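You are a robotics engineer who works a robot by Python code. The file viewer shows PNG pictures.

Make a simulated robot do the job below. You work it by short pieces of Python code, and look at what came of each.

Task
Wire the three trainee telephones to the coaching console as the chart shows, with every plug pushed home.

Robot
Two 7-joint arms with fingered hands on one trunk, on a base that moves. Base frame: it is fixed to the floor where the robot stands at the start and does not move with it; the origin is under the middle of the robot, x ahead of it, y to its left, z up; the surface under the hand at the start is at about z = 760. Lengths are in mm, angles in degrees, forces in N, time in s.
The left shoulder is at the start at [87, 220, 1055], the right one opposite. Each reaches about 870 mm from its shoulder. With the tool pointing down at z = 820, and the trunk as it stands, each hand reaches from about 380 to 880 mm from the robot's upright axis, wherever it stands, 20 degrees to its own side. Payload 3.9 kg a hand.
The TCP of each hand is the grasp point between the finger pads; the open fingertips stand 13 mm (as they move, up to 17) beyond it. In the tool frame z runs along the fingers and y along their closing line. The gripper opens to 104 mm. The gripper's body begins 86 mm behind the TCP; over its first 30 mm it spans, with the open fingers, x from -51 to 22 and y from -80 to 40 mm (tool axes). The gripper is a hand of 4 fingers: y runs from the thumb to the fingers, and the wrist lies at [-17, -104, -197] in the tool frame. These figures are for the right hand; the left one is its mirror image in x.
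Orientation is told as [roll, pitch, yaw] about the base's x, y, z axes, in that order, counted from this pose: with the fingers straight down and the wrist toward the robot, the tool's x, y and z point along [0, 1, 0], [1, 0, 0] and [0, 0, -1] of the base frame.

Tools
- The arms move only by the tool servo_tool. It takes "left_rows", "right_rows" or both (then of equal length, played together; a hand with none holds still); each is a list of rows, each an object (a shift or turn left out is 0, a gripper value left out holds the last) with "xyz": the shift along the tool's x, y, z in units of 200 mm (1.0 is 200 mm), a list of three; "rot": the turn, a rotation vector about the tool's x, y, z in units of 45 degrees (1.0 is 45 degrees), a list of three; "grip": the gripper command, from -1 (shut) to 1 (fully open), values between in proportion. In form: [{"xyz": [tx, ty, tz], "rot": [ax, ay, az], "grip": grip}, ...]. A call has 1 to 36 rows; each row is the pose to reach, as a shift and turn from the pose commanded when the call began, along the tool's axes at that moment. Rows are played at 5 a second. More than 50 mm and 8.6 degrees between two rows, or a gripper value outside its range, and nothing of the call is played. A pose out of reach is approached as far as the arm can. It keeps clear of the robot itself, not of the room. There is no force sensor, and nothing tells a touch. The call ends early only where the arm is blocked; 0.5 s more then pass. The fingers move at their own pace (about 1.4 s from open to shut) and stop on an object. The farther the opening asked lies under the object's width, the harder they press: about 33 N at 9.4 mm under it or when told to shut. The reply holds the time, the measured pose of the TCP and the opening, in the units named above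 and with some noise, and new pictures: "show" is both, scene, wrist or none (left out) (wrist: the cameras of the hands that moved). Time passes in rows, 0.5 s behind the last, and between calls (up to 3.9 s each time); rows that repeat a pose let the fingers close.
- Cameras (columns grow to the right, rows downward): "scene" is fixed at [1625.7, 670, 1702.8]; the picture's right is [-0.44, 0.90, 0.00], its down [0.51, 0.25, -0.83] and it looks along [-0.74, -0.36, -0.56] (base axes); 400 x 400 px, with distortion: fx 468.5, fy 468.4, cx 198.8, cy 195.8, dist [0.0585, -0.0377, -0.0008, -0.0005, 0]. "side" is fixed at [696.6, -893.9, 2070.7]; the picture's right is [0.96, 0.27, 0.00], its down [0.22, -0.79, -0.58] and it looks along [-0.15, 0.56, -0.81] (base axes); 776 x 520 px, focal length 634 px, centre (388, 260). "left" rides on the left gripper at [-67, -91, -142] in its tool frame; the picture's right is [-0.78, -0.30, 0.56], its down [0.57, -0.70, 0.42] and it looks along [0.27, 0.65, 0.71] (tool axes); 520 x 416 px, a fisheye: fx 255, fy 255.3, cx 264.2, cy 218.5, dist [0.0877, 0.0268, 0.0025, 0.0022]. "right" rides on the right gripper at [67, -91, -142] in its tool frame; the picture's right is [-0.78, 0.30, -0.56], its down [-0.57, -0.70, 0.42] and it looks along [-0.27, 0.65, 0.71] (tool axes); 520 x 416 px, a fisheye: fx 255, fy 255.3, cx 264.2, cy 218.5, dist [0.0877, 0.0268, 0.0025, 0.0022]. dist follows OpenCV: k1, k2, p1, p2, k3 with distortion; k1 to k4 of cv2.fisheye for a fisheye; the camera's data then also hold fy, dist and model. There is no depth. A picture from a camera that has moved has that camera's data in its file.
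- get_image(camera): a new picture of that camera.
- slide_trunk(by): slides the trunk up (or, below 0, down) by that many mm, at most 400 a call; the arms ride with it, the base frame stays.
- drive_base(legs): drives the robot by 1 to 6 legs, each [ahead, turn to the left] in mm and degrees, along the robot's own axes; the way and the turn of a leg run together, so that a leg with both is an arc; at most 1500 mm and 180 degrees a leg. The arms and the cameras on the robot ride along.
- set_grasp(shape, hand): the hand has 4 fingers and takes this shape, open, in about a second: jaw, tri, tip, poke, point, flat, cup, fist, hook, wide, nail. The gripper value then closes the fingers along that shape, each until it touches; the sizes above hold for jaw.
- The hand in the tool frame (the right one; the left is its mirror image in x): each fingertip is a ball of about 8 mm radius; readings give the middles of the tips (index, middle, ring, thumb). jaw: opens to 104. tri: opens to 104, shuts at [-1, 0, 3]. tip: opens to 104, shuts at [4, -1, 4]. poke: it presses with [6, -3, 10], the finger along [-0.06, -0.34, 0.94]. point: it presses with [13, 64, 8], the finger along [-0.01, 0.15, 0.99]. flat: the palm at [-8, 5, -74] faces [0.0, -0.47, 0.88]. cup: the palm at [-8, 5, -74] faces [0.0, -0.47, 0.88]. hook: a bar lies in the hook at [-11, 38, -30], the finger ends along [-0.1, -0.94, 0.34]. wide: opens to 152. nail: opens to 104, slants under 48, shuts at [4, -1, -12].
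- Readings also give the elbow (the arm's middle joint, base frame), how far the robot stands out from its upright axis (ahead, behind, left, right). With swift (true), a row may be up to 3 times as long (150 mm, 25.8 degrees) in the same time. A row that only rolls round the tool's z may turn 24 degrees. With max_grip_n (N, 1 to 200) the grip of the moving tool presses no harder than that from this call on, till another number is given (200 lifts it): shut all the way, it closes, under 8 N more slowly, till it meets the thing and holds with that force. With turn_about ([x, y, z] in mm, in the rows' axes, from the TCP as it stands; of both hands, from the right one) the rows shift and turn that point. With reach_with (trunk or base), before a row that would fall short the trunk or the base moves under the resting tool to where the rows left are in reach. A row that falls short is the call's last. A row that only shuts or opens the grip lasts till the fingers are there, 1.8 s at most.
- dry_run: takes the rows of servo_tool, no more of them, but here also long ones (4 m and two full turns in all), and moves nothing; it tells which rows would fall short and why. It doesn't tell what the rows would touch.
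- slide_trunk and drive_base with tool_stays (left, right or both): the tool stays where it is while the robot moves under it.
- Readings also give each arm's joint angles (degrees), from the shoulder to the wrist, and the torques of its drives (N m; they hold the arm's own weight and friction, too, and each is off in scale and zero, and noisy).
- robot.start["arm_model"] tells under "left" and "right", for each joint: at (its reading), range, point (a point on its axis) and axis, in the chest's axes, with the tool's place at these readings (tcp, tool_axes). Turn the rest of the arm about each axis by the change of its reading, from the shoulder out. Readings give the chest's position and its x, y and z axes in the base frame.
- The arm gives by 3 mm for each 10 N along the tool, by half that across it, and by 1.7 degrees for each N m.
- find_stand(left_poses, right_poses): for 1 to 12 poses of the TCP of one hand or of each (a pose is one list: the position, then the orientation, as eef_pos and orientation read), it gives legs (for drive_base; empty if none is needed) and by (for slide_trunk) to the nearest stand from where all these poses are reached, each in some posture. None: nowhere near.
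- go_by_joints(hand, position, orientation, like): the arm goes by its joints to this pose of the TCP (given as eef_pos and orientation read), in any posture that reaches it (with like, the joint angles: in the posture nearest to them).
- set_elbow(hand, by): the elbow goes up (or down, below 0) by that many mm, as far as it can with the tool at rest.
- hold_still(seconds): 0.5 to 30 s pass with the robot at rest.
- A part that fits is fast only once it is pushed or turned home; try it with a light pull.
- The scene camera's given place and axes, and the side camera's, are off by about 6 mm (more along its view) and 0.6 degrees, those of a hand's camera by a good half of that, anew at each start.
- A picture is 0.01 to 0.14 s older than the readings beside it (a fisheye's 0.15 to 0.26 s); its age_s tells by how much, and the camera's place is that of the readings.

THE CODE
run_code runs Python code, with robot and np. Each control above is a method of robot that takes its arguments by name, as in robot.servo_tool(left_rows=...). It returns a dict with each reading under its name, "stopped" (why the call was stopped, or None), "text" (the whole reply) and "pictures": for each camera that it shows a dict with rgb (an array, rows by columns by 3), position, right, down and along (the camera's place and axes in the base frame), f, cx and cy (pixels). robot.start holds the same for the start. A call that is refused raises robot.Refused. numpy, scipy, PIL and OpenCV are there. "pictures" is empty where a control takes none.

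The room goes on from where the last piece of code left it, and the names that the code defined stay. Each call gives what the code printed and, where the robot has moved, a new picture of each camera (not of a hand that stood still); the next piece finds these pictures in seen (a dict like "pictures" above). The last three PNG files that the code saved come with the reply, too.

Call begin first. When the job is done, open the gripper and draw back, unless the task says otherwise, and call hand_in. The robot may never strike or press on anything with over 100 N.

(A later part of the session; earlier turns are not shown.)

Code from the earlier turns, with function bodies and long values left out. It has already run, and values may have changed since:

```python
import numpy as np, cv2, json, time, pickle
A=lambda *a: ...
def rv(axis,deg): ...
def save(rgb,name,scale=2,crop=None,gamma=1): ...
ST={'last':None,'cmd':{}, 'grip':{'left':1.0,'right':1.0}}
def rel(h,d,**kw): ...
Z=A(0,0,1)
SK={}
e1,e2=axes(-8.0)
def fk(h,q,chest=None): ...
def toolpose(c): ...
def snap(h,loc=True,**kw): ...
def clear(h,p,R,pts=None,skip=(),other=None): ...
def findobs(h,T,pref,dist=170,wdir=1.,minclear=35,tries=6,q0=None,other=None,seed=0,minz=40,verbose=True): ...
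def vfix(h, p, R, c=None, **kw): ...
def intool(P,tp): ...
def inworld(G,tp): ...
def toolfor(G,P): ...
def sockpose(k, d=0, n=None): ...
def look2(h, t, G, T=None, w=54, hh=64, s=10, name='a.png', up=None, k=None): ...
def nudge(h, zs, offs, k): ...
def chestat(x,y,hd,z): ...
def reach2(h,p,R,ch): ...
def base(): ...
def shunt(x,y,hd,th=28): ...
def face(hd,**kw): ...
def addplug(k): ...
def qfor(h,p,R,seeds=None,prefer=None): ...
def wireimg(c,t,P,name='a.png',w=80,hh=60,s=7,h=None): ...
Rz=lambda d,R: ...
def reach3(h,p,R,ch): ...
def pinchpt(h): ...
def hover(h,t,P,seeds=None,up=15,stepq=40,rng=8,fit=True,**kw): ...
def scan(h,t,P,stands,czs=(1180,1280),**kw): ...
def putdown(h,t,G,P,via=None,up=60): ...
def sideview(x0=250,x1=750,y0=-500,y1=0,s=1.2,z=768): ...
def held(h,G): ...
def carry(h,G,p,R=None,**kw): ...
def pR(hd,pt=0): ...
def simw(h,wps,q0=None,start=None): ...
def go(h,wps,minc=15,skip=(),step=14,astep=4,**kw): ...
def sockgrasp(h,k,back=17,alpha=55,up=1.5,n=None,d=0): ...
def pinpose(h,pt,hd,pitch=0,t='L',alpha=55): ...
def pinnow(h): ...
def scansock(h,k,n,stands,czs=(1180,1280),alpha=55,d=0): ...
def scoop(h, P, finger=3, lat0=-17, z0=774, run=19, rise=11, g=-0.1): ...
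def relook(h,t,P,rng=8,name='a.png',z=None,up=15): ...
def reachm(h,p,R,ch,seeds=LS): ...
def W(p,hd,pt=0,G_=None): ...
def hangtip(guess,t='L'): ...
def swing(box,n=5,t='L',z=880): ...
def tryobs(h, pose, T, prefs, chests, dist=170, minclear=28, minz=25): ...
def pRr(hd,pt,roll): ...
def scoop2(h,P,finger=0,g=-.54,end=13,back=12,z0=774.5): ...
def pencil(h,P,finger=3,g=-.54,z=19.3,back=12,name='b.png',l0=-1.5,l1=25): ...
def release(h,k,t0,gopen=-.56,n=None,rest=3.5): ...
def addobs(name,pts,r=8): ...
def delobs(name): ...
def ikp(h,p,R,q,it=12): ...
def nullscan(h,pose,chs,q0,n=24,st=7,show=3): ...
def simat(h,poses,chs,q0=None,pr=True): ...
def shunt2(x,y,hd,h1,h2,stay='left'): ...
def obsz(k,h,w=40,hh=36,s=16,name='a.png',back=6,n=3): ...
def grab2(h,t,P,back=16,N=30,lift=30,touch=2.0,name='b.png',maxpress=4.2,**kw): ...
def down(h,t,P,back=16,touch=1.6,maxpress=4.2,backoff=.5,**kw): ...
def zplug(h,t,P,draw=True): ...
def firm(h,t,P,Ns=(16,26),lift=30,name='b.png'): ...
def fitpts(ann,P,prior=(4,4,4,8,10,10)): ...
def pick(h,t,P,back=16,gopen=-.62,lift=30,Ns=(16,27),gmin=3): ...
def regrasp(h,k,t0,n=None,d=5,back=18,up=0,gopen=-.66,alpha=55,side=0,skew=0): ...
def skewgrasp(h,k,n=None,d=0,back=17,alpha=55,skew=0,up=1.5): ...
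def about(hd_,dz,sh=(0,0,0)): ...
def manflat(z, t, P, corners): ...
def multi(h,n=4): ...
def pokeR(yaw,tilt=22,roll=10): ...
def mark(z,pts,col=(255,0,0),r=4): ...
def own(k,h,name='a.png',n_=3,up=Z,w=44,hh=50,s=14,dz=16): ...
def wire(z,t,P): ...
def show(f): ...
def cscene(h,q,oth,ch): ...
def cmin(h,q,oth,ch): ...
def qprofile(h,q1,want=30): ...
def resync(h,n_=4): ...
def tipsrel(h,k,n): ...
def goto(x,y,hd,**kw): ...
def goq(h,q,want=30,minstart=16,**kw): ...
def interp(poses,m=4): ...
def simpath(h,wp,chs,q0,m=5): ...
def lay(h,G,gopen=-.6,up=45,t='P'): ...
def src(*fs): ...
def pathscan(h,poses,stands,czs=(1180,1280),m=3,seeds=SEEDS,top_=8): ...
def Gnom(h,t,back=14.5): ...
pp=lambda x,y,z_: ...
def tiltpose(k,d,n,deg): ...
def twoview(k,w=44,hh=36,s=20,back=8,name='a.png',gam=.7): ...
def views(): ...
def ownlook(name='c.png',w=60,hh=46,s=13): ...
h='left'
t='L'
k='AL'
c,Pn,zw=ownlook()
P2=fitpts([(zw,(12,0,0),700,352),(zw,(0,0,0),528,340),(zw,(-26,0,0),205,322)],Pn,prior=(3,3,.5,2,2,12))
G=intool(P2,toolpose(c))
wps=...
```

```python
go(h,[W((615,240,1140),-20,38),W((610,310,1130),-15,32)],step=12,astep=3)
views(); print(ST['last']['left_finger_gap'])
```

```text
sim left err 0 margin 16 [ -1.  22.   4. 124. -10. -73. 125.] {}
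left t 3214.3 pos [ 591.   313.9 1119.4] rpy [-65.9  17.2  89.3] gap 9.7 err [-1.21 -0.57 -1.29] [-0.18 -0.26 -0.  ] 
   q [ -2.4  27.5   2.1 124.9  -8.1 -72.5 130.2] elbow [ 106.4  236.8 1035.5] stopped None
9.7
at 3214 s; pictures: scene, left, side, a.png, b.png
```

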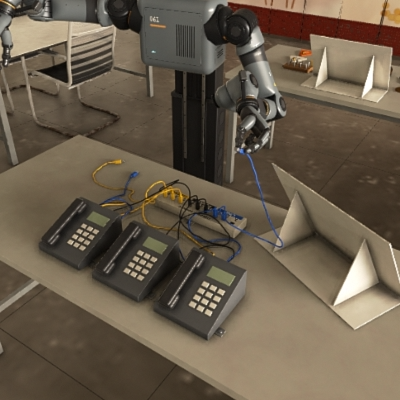

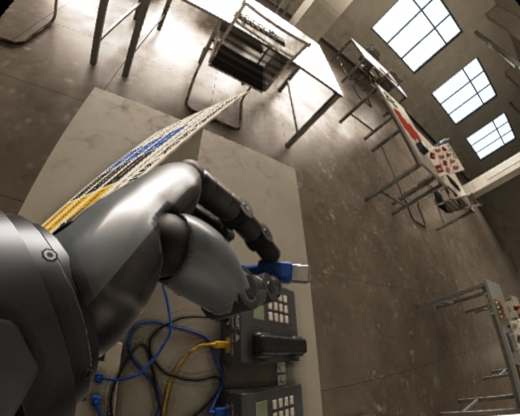

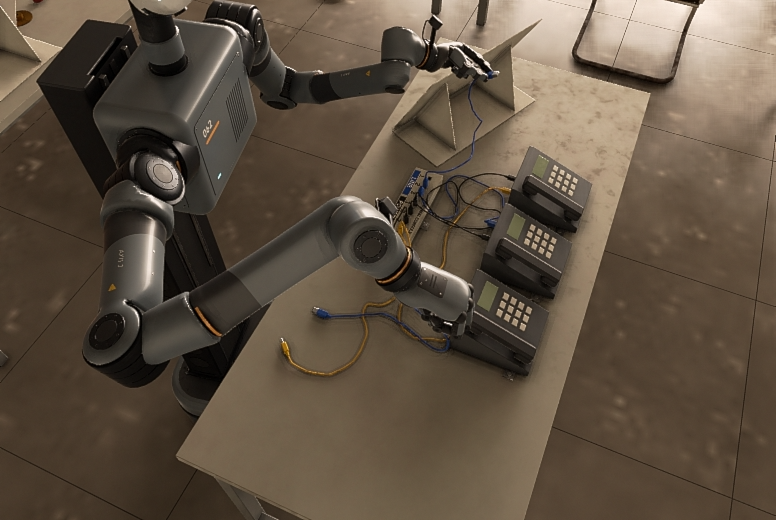

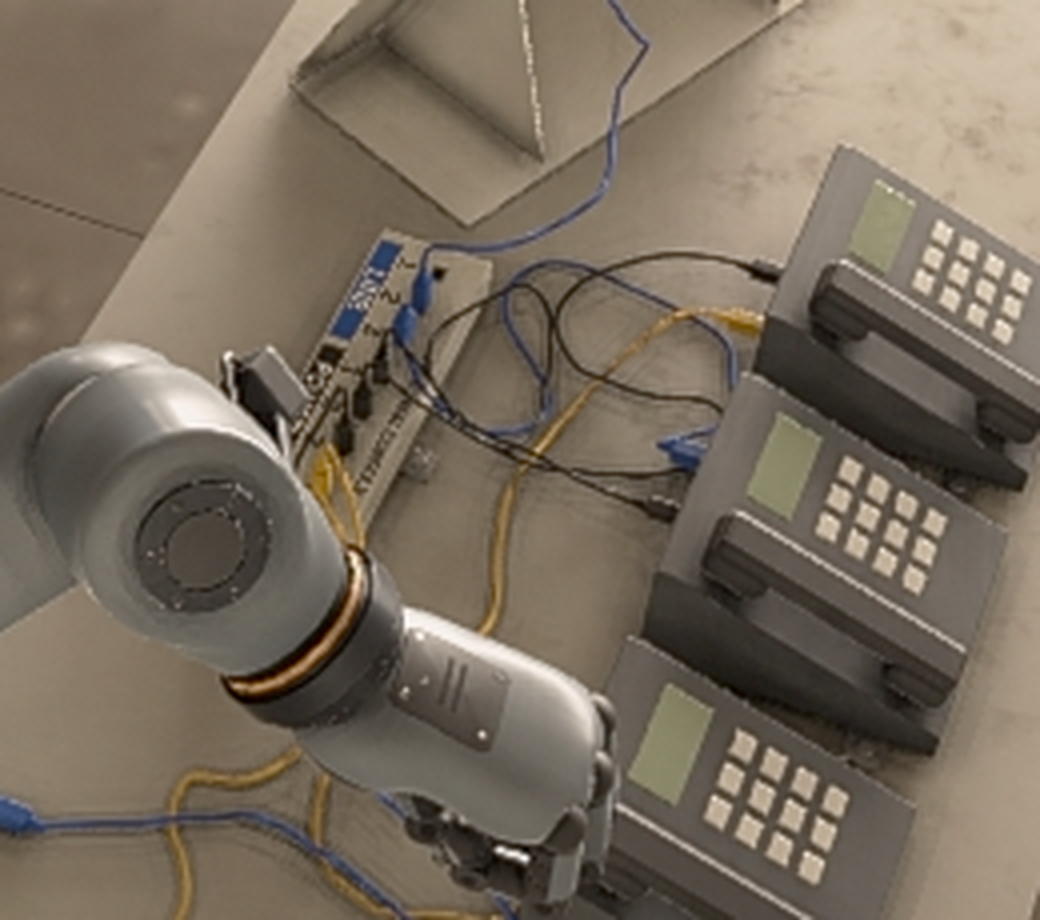

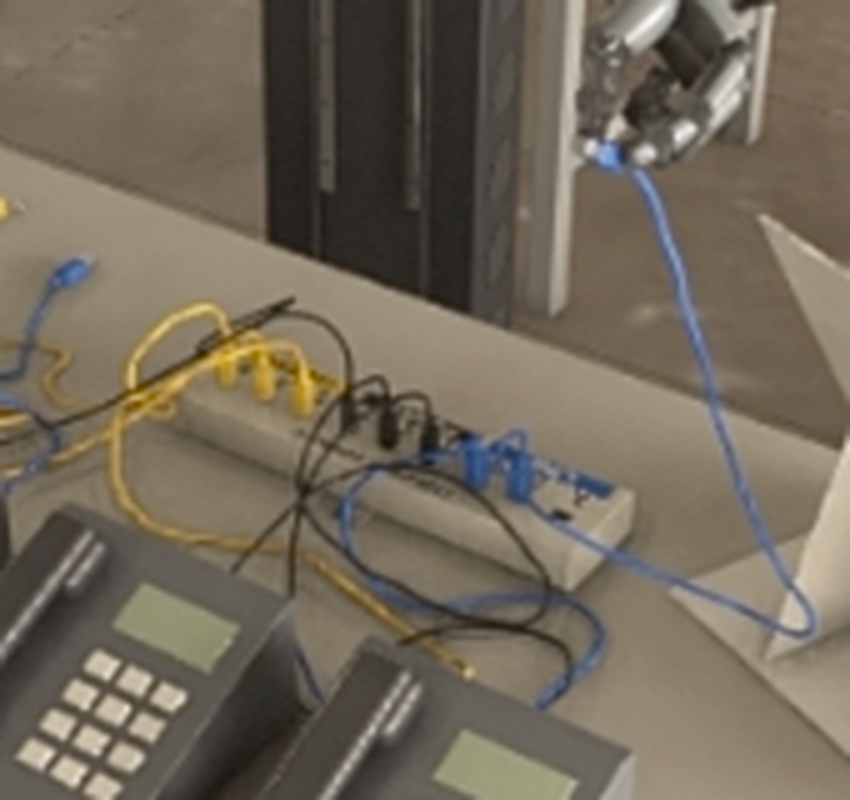

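```python
go(h,[W((625,300,1060),-12,24),W((635,300,990),-10,15)],step=12,astep=3)
views(); print(ST['last']['left_finger_gap'])
```

```text
sim left err 0 margin 22 [  3.  19.  -5. 105. -21. -76. 128.] {}
left t 3217.3 pos [614.  302.6 985.5] rpy [-48.7  12.2  98.5] gap 9.7 err [-0.99 -0.63 -0.96] [-0.06  0.07 -0.18] 
   q [  3.1  25.4  -9.2 105.7 -16.8 -77.  133.5] elbow [ 134.3  219.  1030.7] stopped None
9.7
at 3218 s; pictures: scene, left, side, a.png, b.png
```

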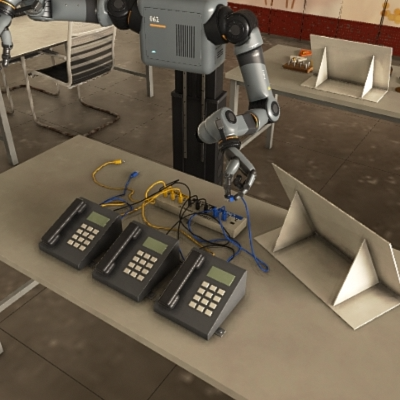

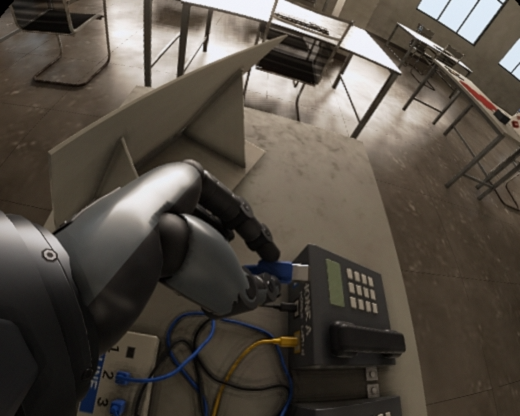

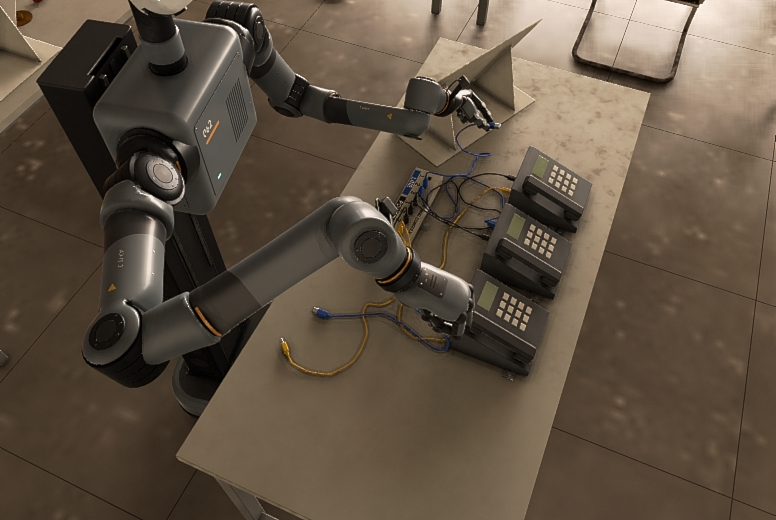

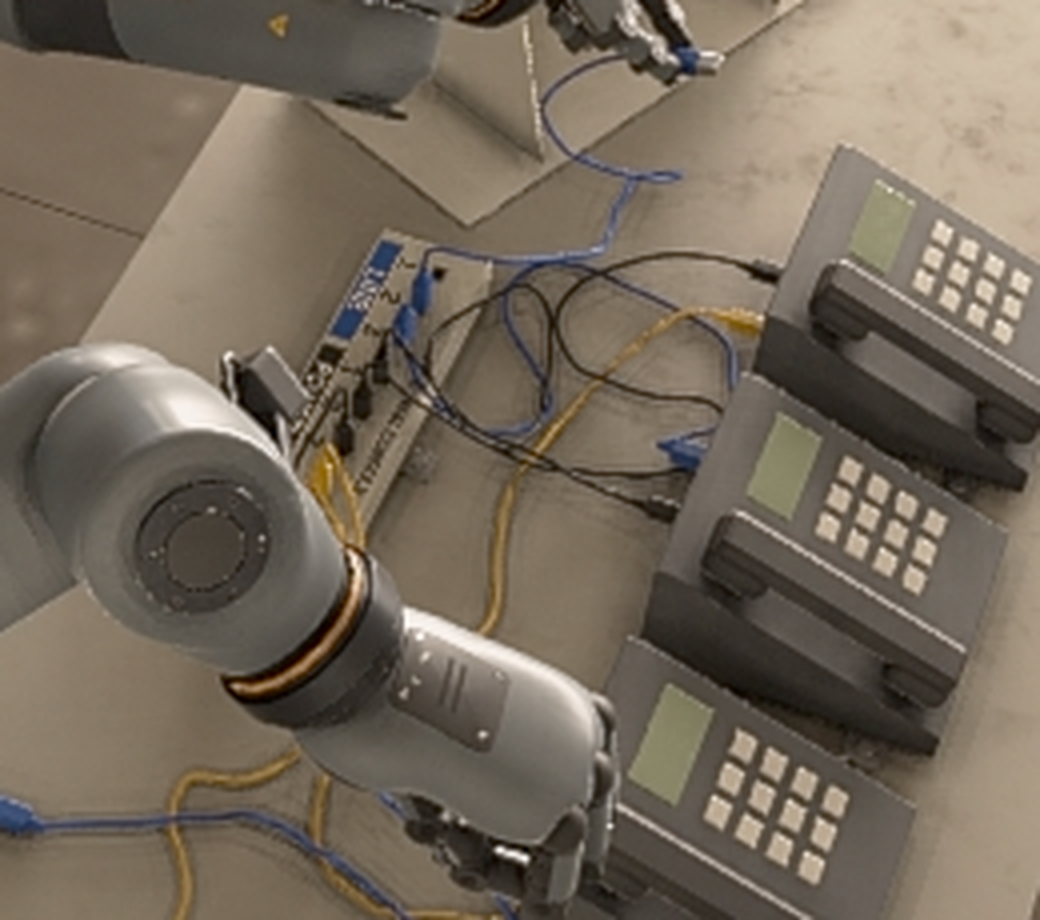

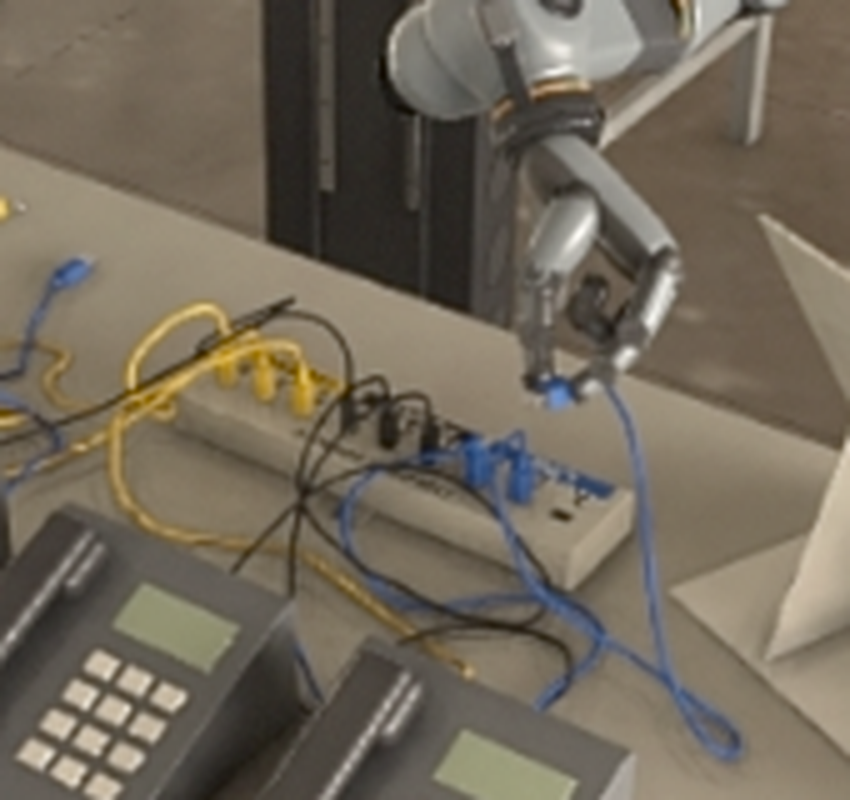

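```python
go(h,[W((655,330,920),-8,6),W((672,360,870),-8,0)],step=10,astep=3)
views(); print(ST['last']['left_finger_gap'])
```

```text
sim left err 0 margin 39 [ 16.  23.  -8.  73. -16. -70. 128.] {}
left t 3221.4 pos [651.2 363.7 870.7] rpy [-34.5   7.4 103. ] gap 9.7 err [-0.47  1.14 -1.13] [-0.35 -0.1  -0.05] 
   q [ 16.   26.8 -12.5  74.  -12.2 -70.8 131.1] elbow [ 205.3  223.4 1047.1] stopped None
9.7
at 3221 s; pictures: scene, left, side, a.png, b.png
```

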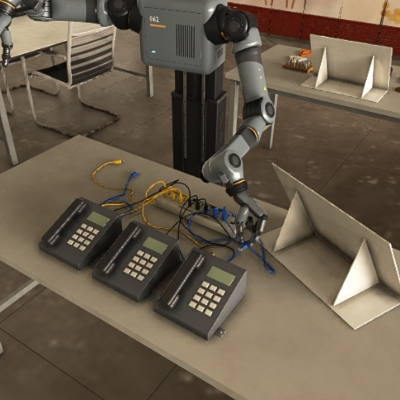

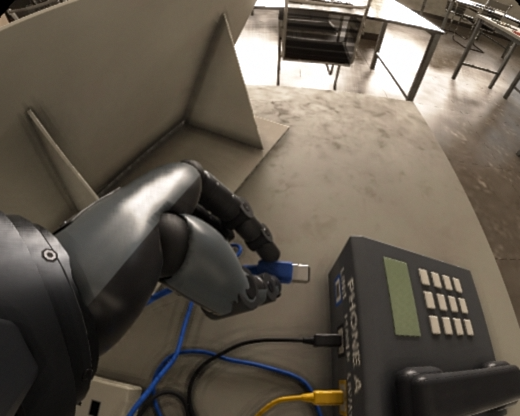

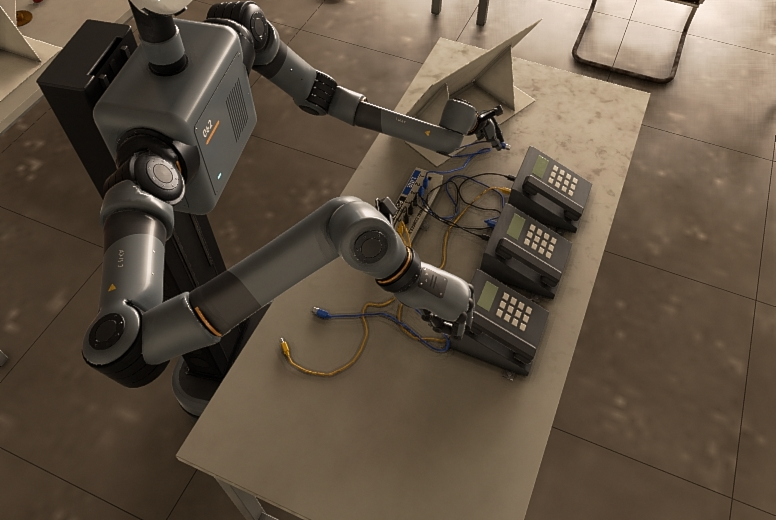

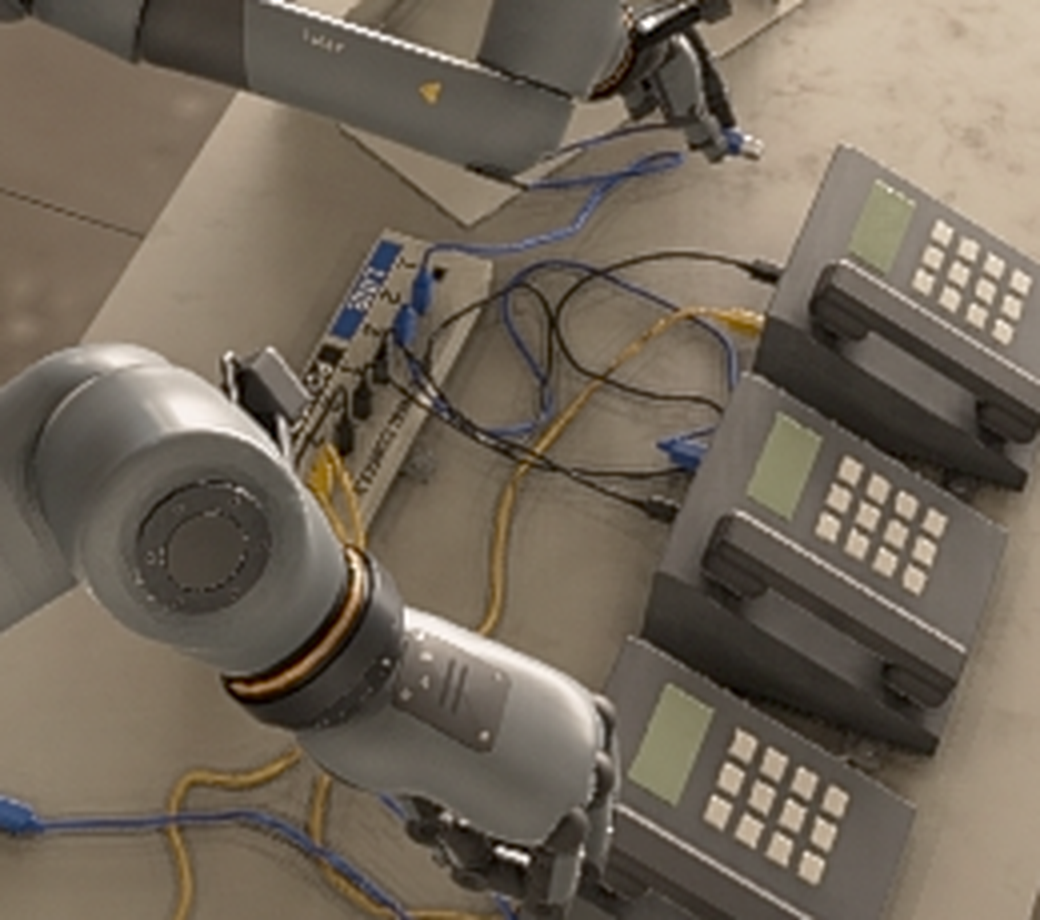

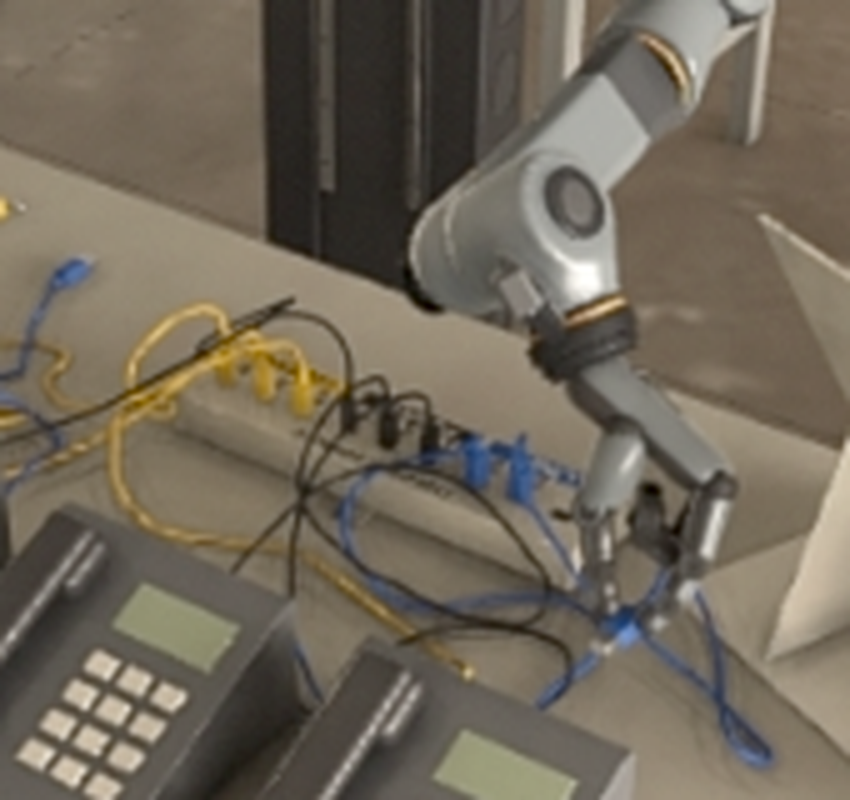

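```python
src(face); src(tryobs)
pw=toolfor(G,sockpose('AL',30))
q,me,mm,worst=simw(h,[toolfor(G,sockpose('AL',45)),pw]); print(me,mm,np.round(q),{k_:v for k_,v in worst.items() if v[0]<45})
fkq=fk(h,q)
qo=findobs('right',SK[k]-e1*15,(-.37,-.8,.46),dist=200,minclear=28,minz=25,q0=A([56,-1,-53,37,20,-11,-5]),other=tuple(fkq[:3]),wdir=1.6)
print(qo)
```

```text
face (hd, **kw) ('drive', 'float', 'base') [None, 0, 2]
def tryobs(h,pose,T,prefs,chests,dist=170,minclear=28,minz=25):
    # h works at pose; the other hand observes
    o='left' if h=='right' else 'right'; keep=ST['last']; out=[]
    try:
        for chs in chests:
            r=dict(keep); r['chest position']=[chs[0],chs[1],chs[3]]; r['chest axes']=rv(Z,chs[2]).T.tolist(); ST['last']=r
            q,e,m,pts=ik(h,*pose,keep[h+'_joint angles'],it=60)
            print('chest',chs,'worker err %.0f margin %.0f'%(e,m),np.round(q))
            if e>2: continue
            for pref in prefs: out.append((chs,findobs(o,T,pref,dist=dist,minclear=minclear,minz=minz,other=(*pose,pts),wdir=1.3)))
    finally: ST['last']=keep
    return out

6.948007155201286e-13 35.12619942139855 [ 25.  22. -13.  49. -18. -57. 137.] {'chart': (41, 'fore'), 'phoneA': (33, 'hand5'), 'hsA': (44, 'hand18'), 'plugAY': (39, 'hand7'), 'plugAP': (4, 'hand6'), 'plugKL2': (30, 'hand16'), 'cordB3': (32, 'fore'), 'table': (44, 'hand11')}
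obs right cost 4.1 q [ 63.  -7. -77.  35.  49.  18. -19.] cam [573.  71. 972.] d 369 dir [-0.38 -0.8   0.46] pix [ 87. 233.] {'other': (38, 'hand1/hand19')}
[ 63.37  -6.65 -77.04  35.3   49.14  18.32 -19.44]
at 3221 s; pictures: none, as the robot has not moved
```

```python
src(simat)
print(ST['last']['chest position'], base())
cp=A(ST['last']['chest position']); b=base()
for hd in (11,16):
    off=rv(Z,hd-b[2])@(np.r_[cp[:2]-b[:2],0])
    tryobs(h,pw,SK[k]-e1*15,[(-.37,-.8,.46)],[(b[0]+off[0],b[1]+off[1],hd,cp[2])],dist=200)
```

```text
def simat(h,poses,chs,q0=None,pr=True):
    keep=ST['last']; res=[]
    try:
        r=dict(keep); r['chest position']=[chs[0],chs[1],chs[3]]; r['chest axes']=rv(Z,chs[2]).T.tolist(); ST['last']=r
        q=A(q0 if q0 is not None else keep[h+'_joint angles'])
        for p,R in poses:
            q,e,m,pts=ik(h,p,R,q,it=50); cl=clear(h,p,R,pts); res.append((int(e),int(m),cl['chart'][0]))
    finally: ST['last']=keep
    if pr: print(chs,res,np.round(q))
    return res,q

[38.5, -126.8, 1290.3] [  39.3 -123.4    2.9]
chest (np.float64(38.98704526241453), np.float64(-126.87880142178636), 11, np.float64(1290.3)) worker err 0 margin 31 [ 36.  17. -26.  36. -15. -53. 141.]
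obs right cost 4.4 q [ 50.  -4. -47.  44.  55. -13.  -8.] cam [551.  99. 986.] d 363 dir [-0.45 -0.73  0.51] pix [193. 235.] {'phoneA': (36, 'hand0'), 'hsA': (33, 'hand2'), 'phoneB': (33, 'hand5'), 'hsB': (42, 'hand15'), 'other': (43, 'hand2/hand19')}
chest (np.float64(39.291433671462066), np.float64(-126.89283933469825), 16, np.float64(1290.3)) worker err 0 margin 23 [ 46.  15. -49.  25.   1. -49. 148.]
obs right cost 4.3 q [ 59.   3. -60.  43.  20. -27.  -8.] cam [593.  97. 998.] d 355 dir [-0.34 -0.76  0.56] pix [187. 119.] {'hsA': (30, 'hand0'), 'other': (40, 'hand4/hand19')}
at 3221 s; pictures: none, as the robot has not moved
```

```python
po,Ro=fk('right',A(qo))[:2]
print(po, clear('right',po,Ro,fk('right',A(qo))[2]))
qup=qfor('right',po+Z*110,Ro,seeds=[qo]); print(qup)
goq('right',qup)
go('right',[(po,Ro)],step=14)
```

```text
[700.61 196.6  986.96] {'chart': (216, 'hand18'), 'console': (149, 'hand18'), 'phoneA': (107, 'hand5'), 'hsA': (68, 'hand5'), 'phoneB': (90, 'hand18'), 'hsB': (80, 'hand7'), 'phoneC': (90, 'hand18'), 'hsC': (87, 'hand17'), 'plugKY2': (87, 'hand18'), 'plugCY': (170, 'hand19'), 'plugKY1': (87, 'hand18'), 'plugBL': (136, 'hand18'), 'plugKL3': (87, 'hand18'), 'plugAY': (158, 'hand5'), 'plugCL': (136, 'hand18'), 'plugKY3': (87, 'hand18'), 'arch': (108, 'hand18'), 'plugCP': (144, 'hand18'), 'archB': (121, 'hand18'), 'plugKP3': (87, 'hand18'), 'cordK': (91, 'hand18'), 'plugKP2': (87, 'hand18'), 'cordK3': (116, 'hand18'), 'plugKP1': (87, 'hand18'), 'plugAP': (158, 'hand5'), 'plugBP': (136, 'hand18'), 'plugKL2': (109, 'hand18'), 'cordB3': (99, 'hand18'), 'table': (99, 'hand0'), 'other': (42, 'hand2/hand19')}
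qfor [ 61.   2. -59.  60.  41.  -3. -24.] margin 25
[ 60.91   1.87 -58.66  59.95  41.35  -3.24 -23.91]
goq guard start 328 goal 69 worst 69 z 1244/1097 min 1093
goq vias 0 clear 30
right t 3227.4 pos [ 701.9  195.5 1096.9] rpy [-47.2 -37.5  99.9] gap 19.4 err [ 1.04 -0.78 -0.96] [-0.17 -0.17 -0.22] 
   q [ 61.    1.7 -59.2  59.1  37.1  -2.5 -19.6] elbow [ 379.2 -271.1 1156.5] stopped None
right clear {}
sim right err 0 margin 17 [ 64.  -6. -79.  36.  54.  18. -22.] {}
right t 3229.4 pos [701.7 197.4 988.4] rpy [-47.3 -37.5  99.9] gap 19.4 err [1.09 0.8  1.44] [-0.12 -0.24 -0.27] 
   q [ 65.   -5.8 -80.   36.8  57.5  18.4 -24.2] elbow [ 363.4 -226.3 1162.8] stopped None
at 3229 s; pictures: scene, right, side
```

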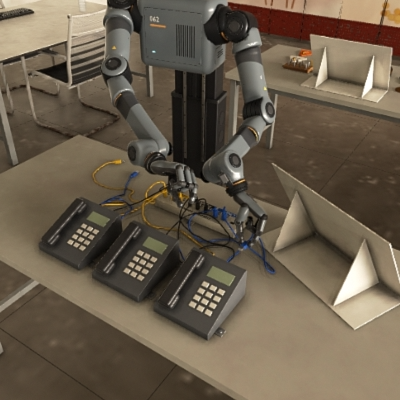

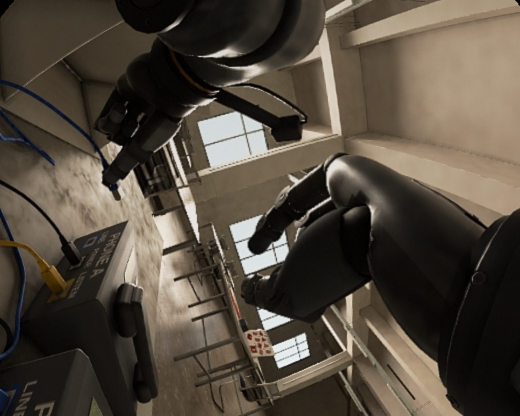

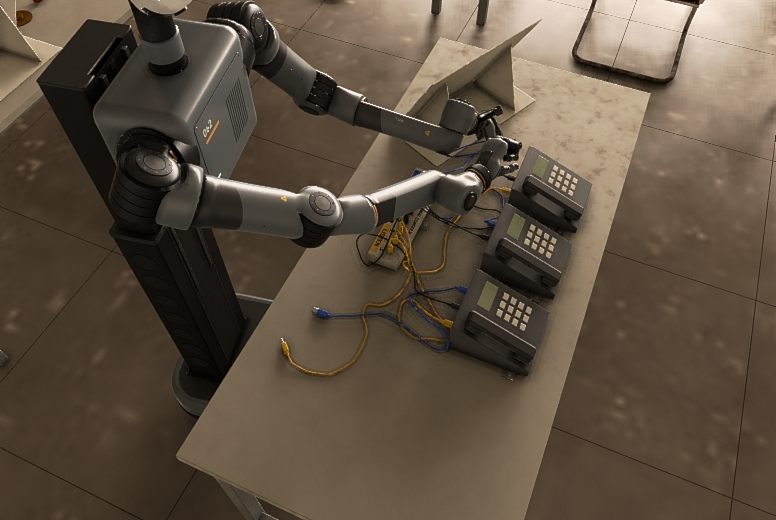

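```python
go(h,[toolfor(G,sockpose('AL',45))],step=9,skip=('plugAP',))
out=look2(h,t,G,T=SK[k]-e1*40,w=80,hh=56,s=8,up=Z)
```

```text
sim left err 0 margin 35 [ 21.  23. -13.  54. -17. -58. 137.] {'plugAP': (10, 'hand6'), 'plugKL2': (30, 'hand16')}
left t 3231.4 pos [663.8 372.8 800. ] rpy [-34.5   6.8 102.9] gap 9.7 err [-0.19  0.   -2.03] [ 0.23  0.03 -0.15] 
   q [ 21.4  24.1 -15.7  54.2 -15.6 -58.2 137.7] elbow [ 231.5  207.2 1053.8] stopped None
loc left ['AL'] shift [ 1.22 -1.03 -0.1 ] [-0.04  0.05  0.  ] rms 0.01
loc right ['AL'] shift [-0.    0.06  0.1 ] [0.01 0.01 0.  ] rms 0.00
pred right {'tip': [386.0, 229.0], 'base': [293.0, 239.0], 'rear': [87.0, 261.0], 'boot': [6.0, 270.0]}
pred left {'tip': [385.0, 214.0], 'base': [293.0, 237.0], 'rear': [91.0, 288.0], 'boot': [11.0, 308.0]}
at 3232 s; pictures: scene, left, side, a.png
```

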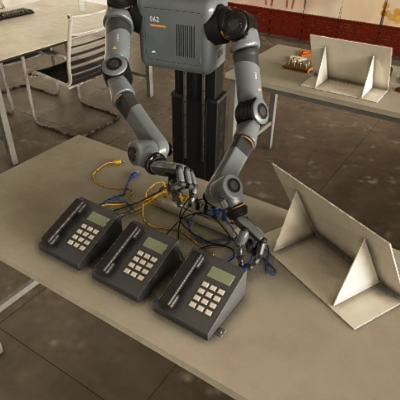

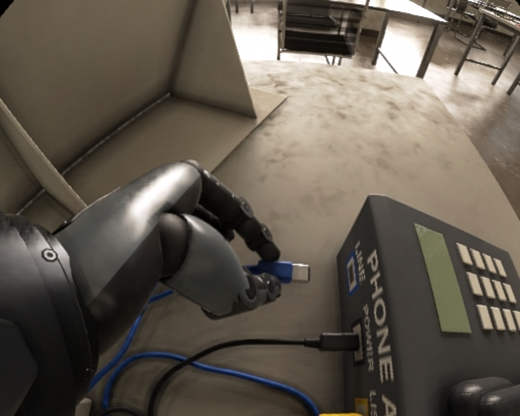

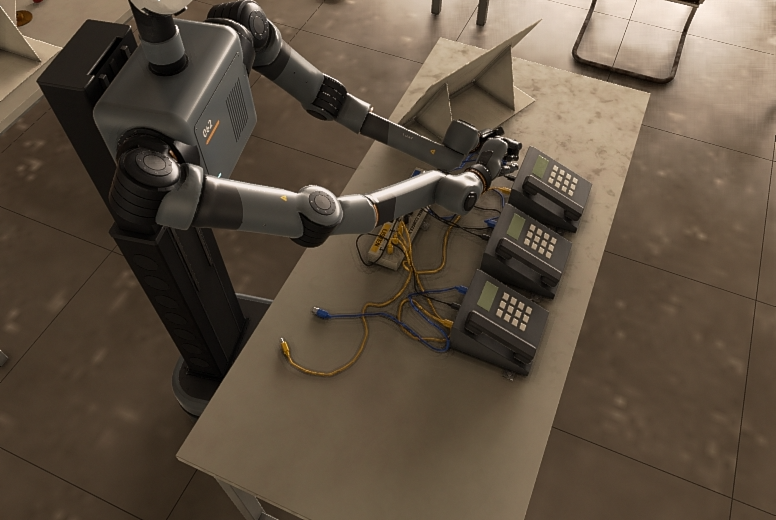

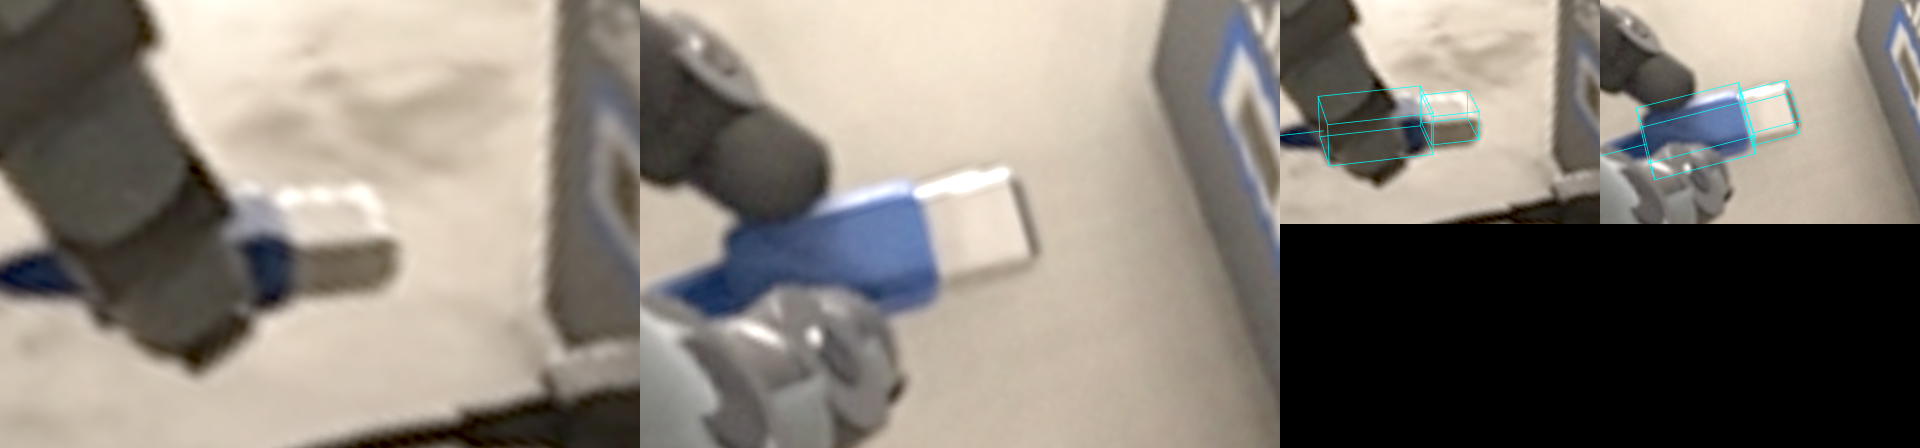

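```python
go(h,[toolfor(G,sockpose('AL',24))],step=6,skip=('plugAP',))
vfix(h,*toolfor(G,sockpose('AL',24)))
zs=twoview(k,w=64,hh=44,s=15,back=22)
cL=snap('left',verbose=False); P=inworld(G,toolpose(cL))
for z in zs:
    print([z.px(P[0]+P[1]@A(q_)).round() for q_ in [(12,0,0),(0,0,0),(-26,0,0),(12,-5.5,3.8),(12,-5.5,-3.8),(12,5.5,3.8),(0,-5.5,3.8),(0,-5.5,-3.8)]])
save(np.hstack([wire(z,t,P) for z in zs]),'b.png',scale=1,gamma=.7)
```

```text
sim left err 0 margin 34 [ 26.  22. -16.  47. -16. -56. 138.] {'phoneA': (27, 'hand5'), 'plugAP': (4, 'hand6'), 'plugKL2': (30, 'hand16'), 'cordB3': (34, 'fore'), 'other': (33, 'hand19/hand1')}
left t 3233.7 pos [684.8 369.7 800.6] rpy [-34.5   6.8 102.9] gap 9.7 err [ 0.02 -0.18 -1.43] [ 0.23  0.03 -0.15] 
   q [ 26.5  22.9 -16.7  47.  -15.5 -56.3 138.6] elbow [ 254.2  197.3 1061.8] stopped None
vfix d [-0.24 -0.57  0.15] [-0.08 -0.12  0.  ]
sock [795. 330.] 10 out [653. 329.] ey [-0.07 -0.48 -0.88] ex [ 0.93 -0.35  0.12]
sock [804. 330.] 10 out [657. 329.] ey [-0.13 -0.91 -0.4 ] ex [ 0.98 -0.18  0.1 ]
[array([624., 328.]), array([450., 328.]), array([ 65., 327.]), array([651., 318.]), array([635., 418.]), array([612., 240.]), array([475., 318.]), array([461., 418.])]
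[array([629., 323.]), array([451., 323.]), array([ 58., 322.]), array([643., 376.]), array([626., 420.]), array([632., 224.]), array([460., 376.]), array([449., 420.])]
at 3236 s; pictures: scene, left, side, a.png, b.png
```

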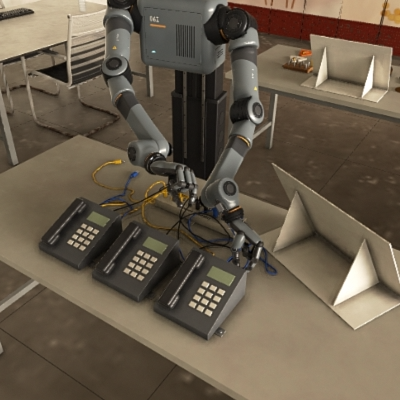

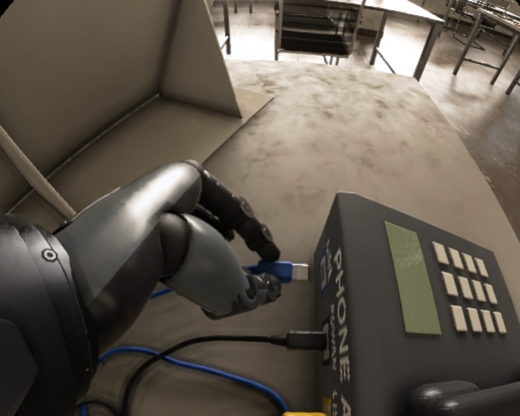

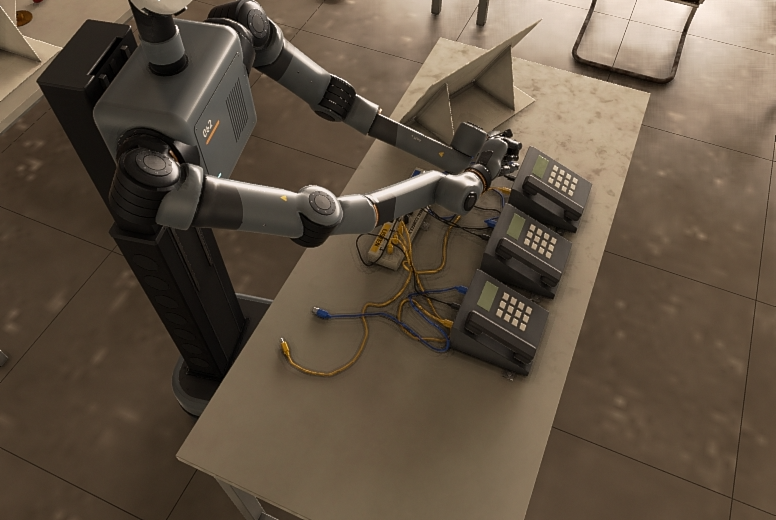

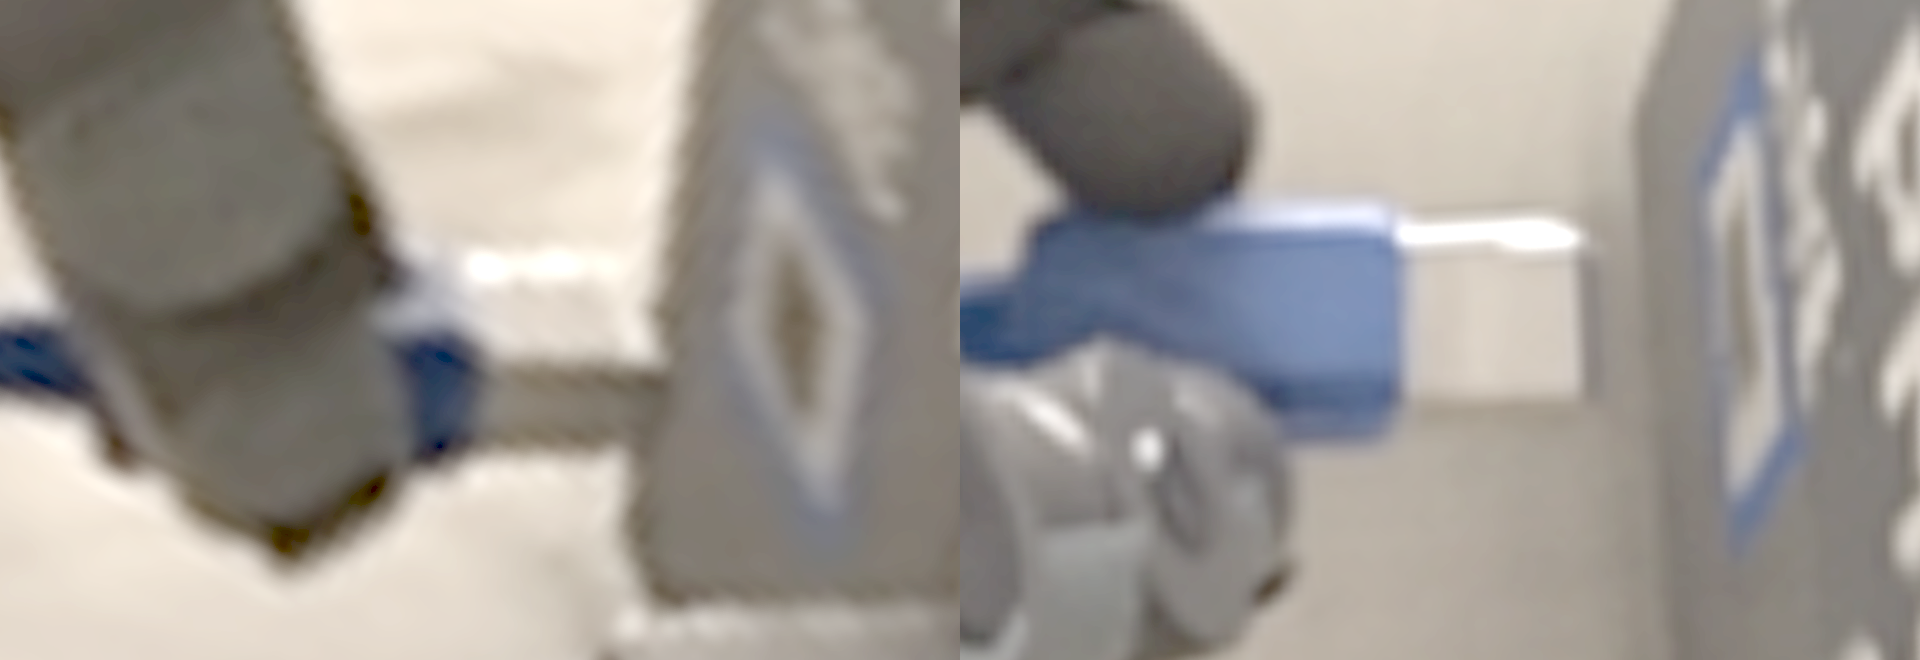

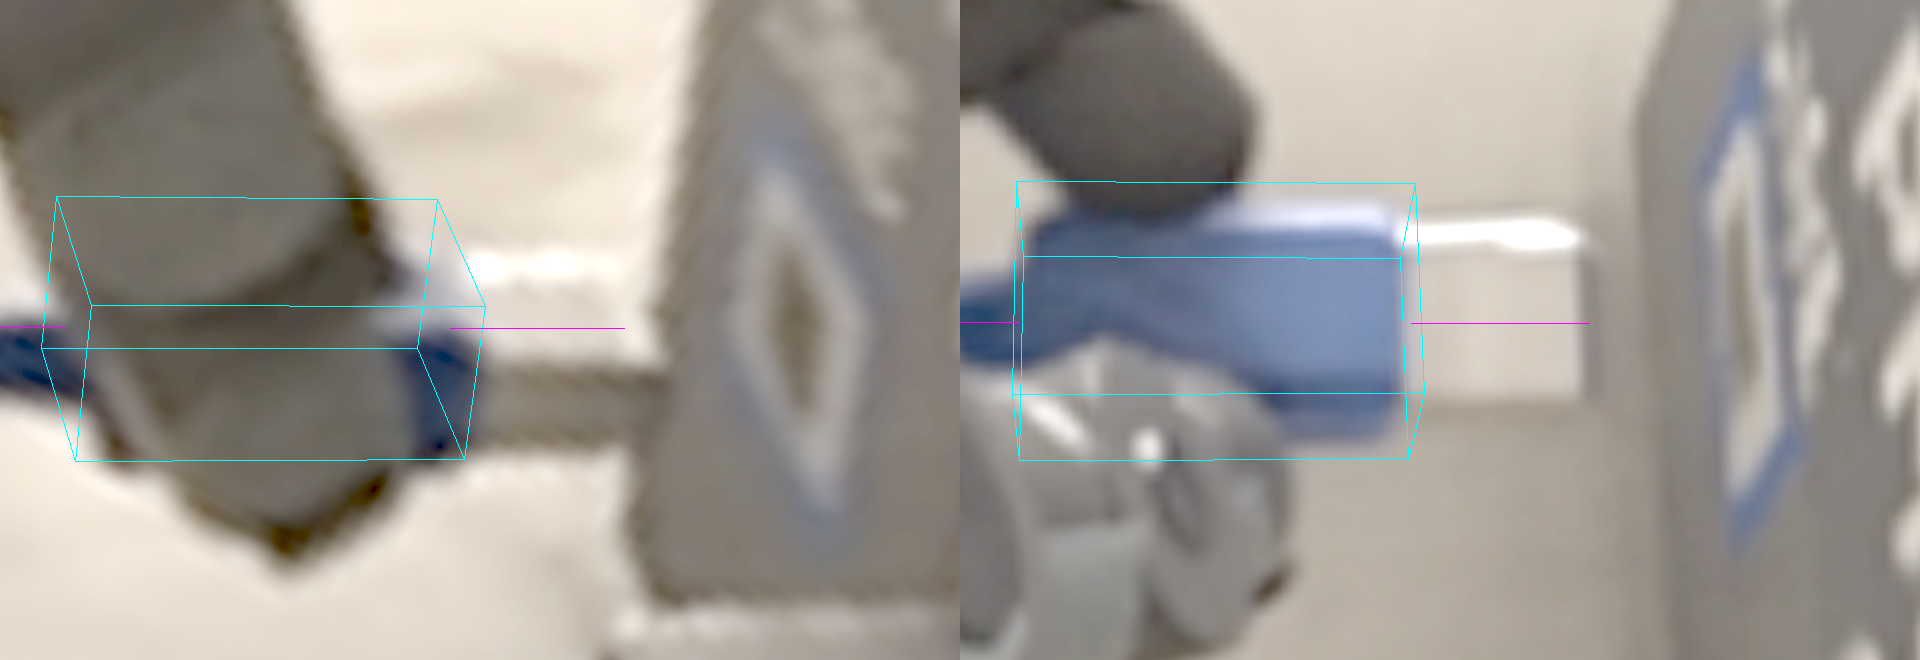

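```python
rel(h,Z*1.4+e1*7,quiet=True,hold=2,step=2.5)
zs=twoview(k,w=50,hh=40,s=19,back=14)
```

```text
sock [728. 380.] 10 out [548. 379.] ey [-0.07 -0.48 -0.88] ex [ 0.92 -0.36  0.13]
sock [736. 380.] 10 out [550. 380.] ey [-0.13 -0.9  -0.41] ex [ 0.98 -0.19  0.11]
at 3238 s; pictures: scene, left, side, a.png
```

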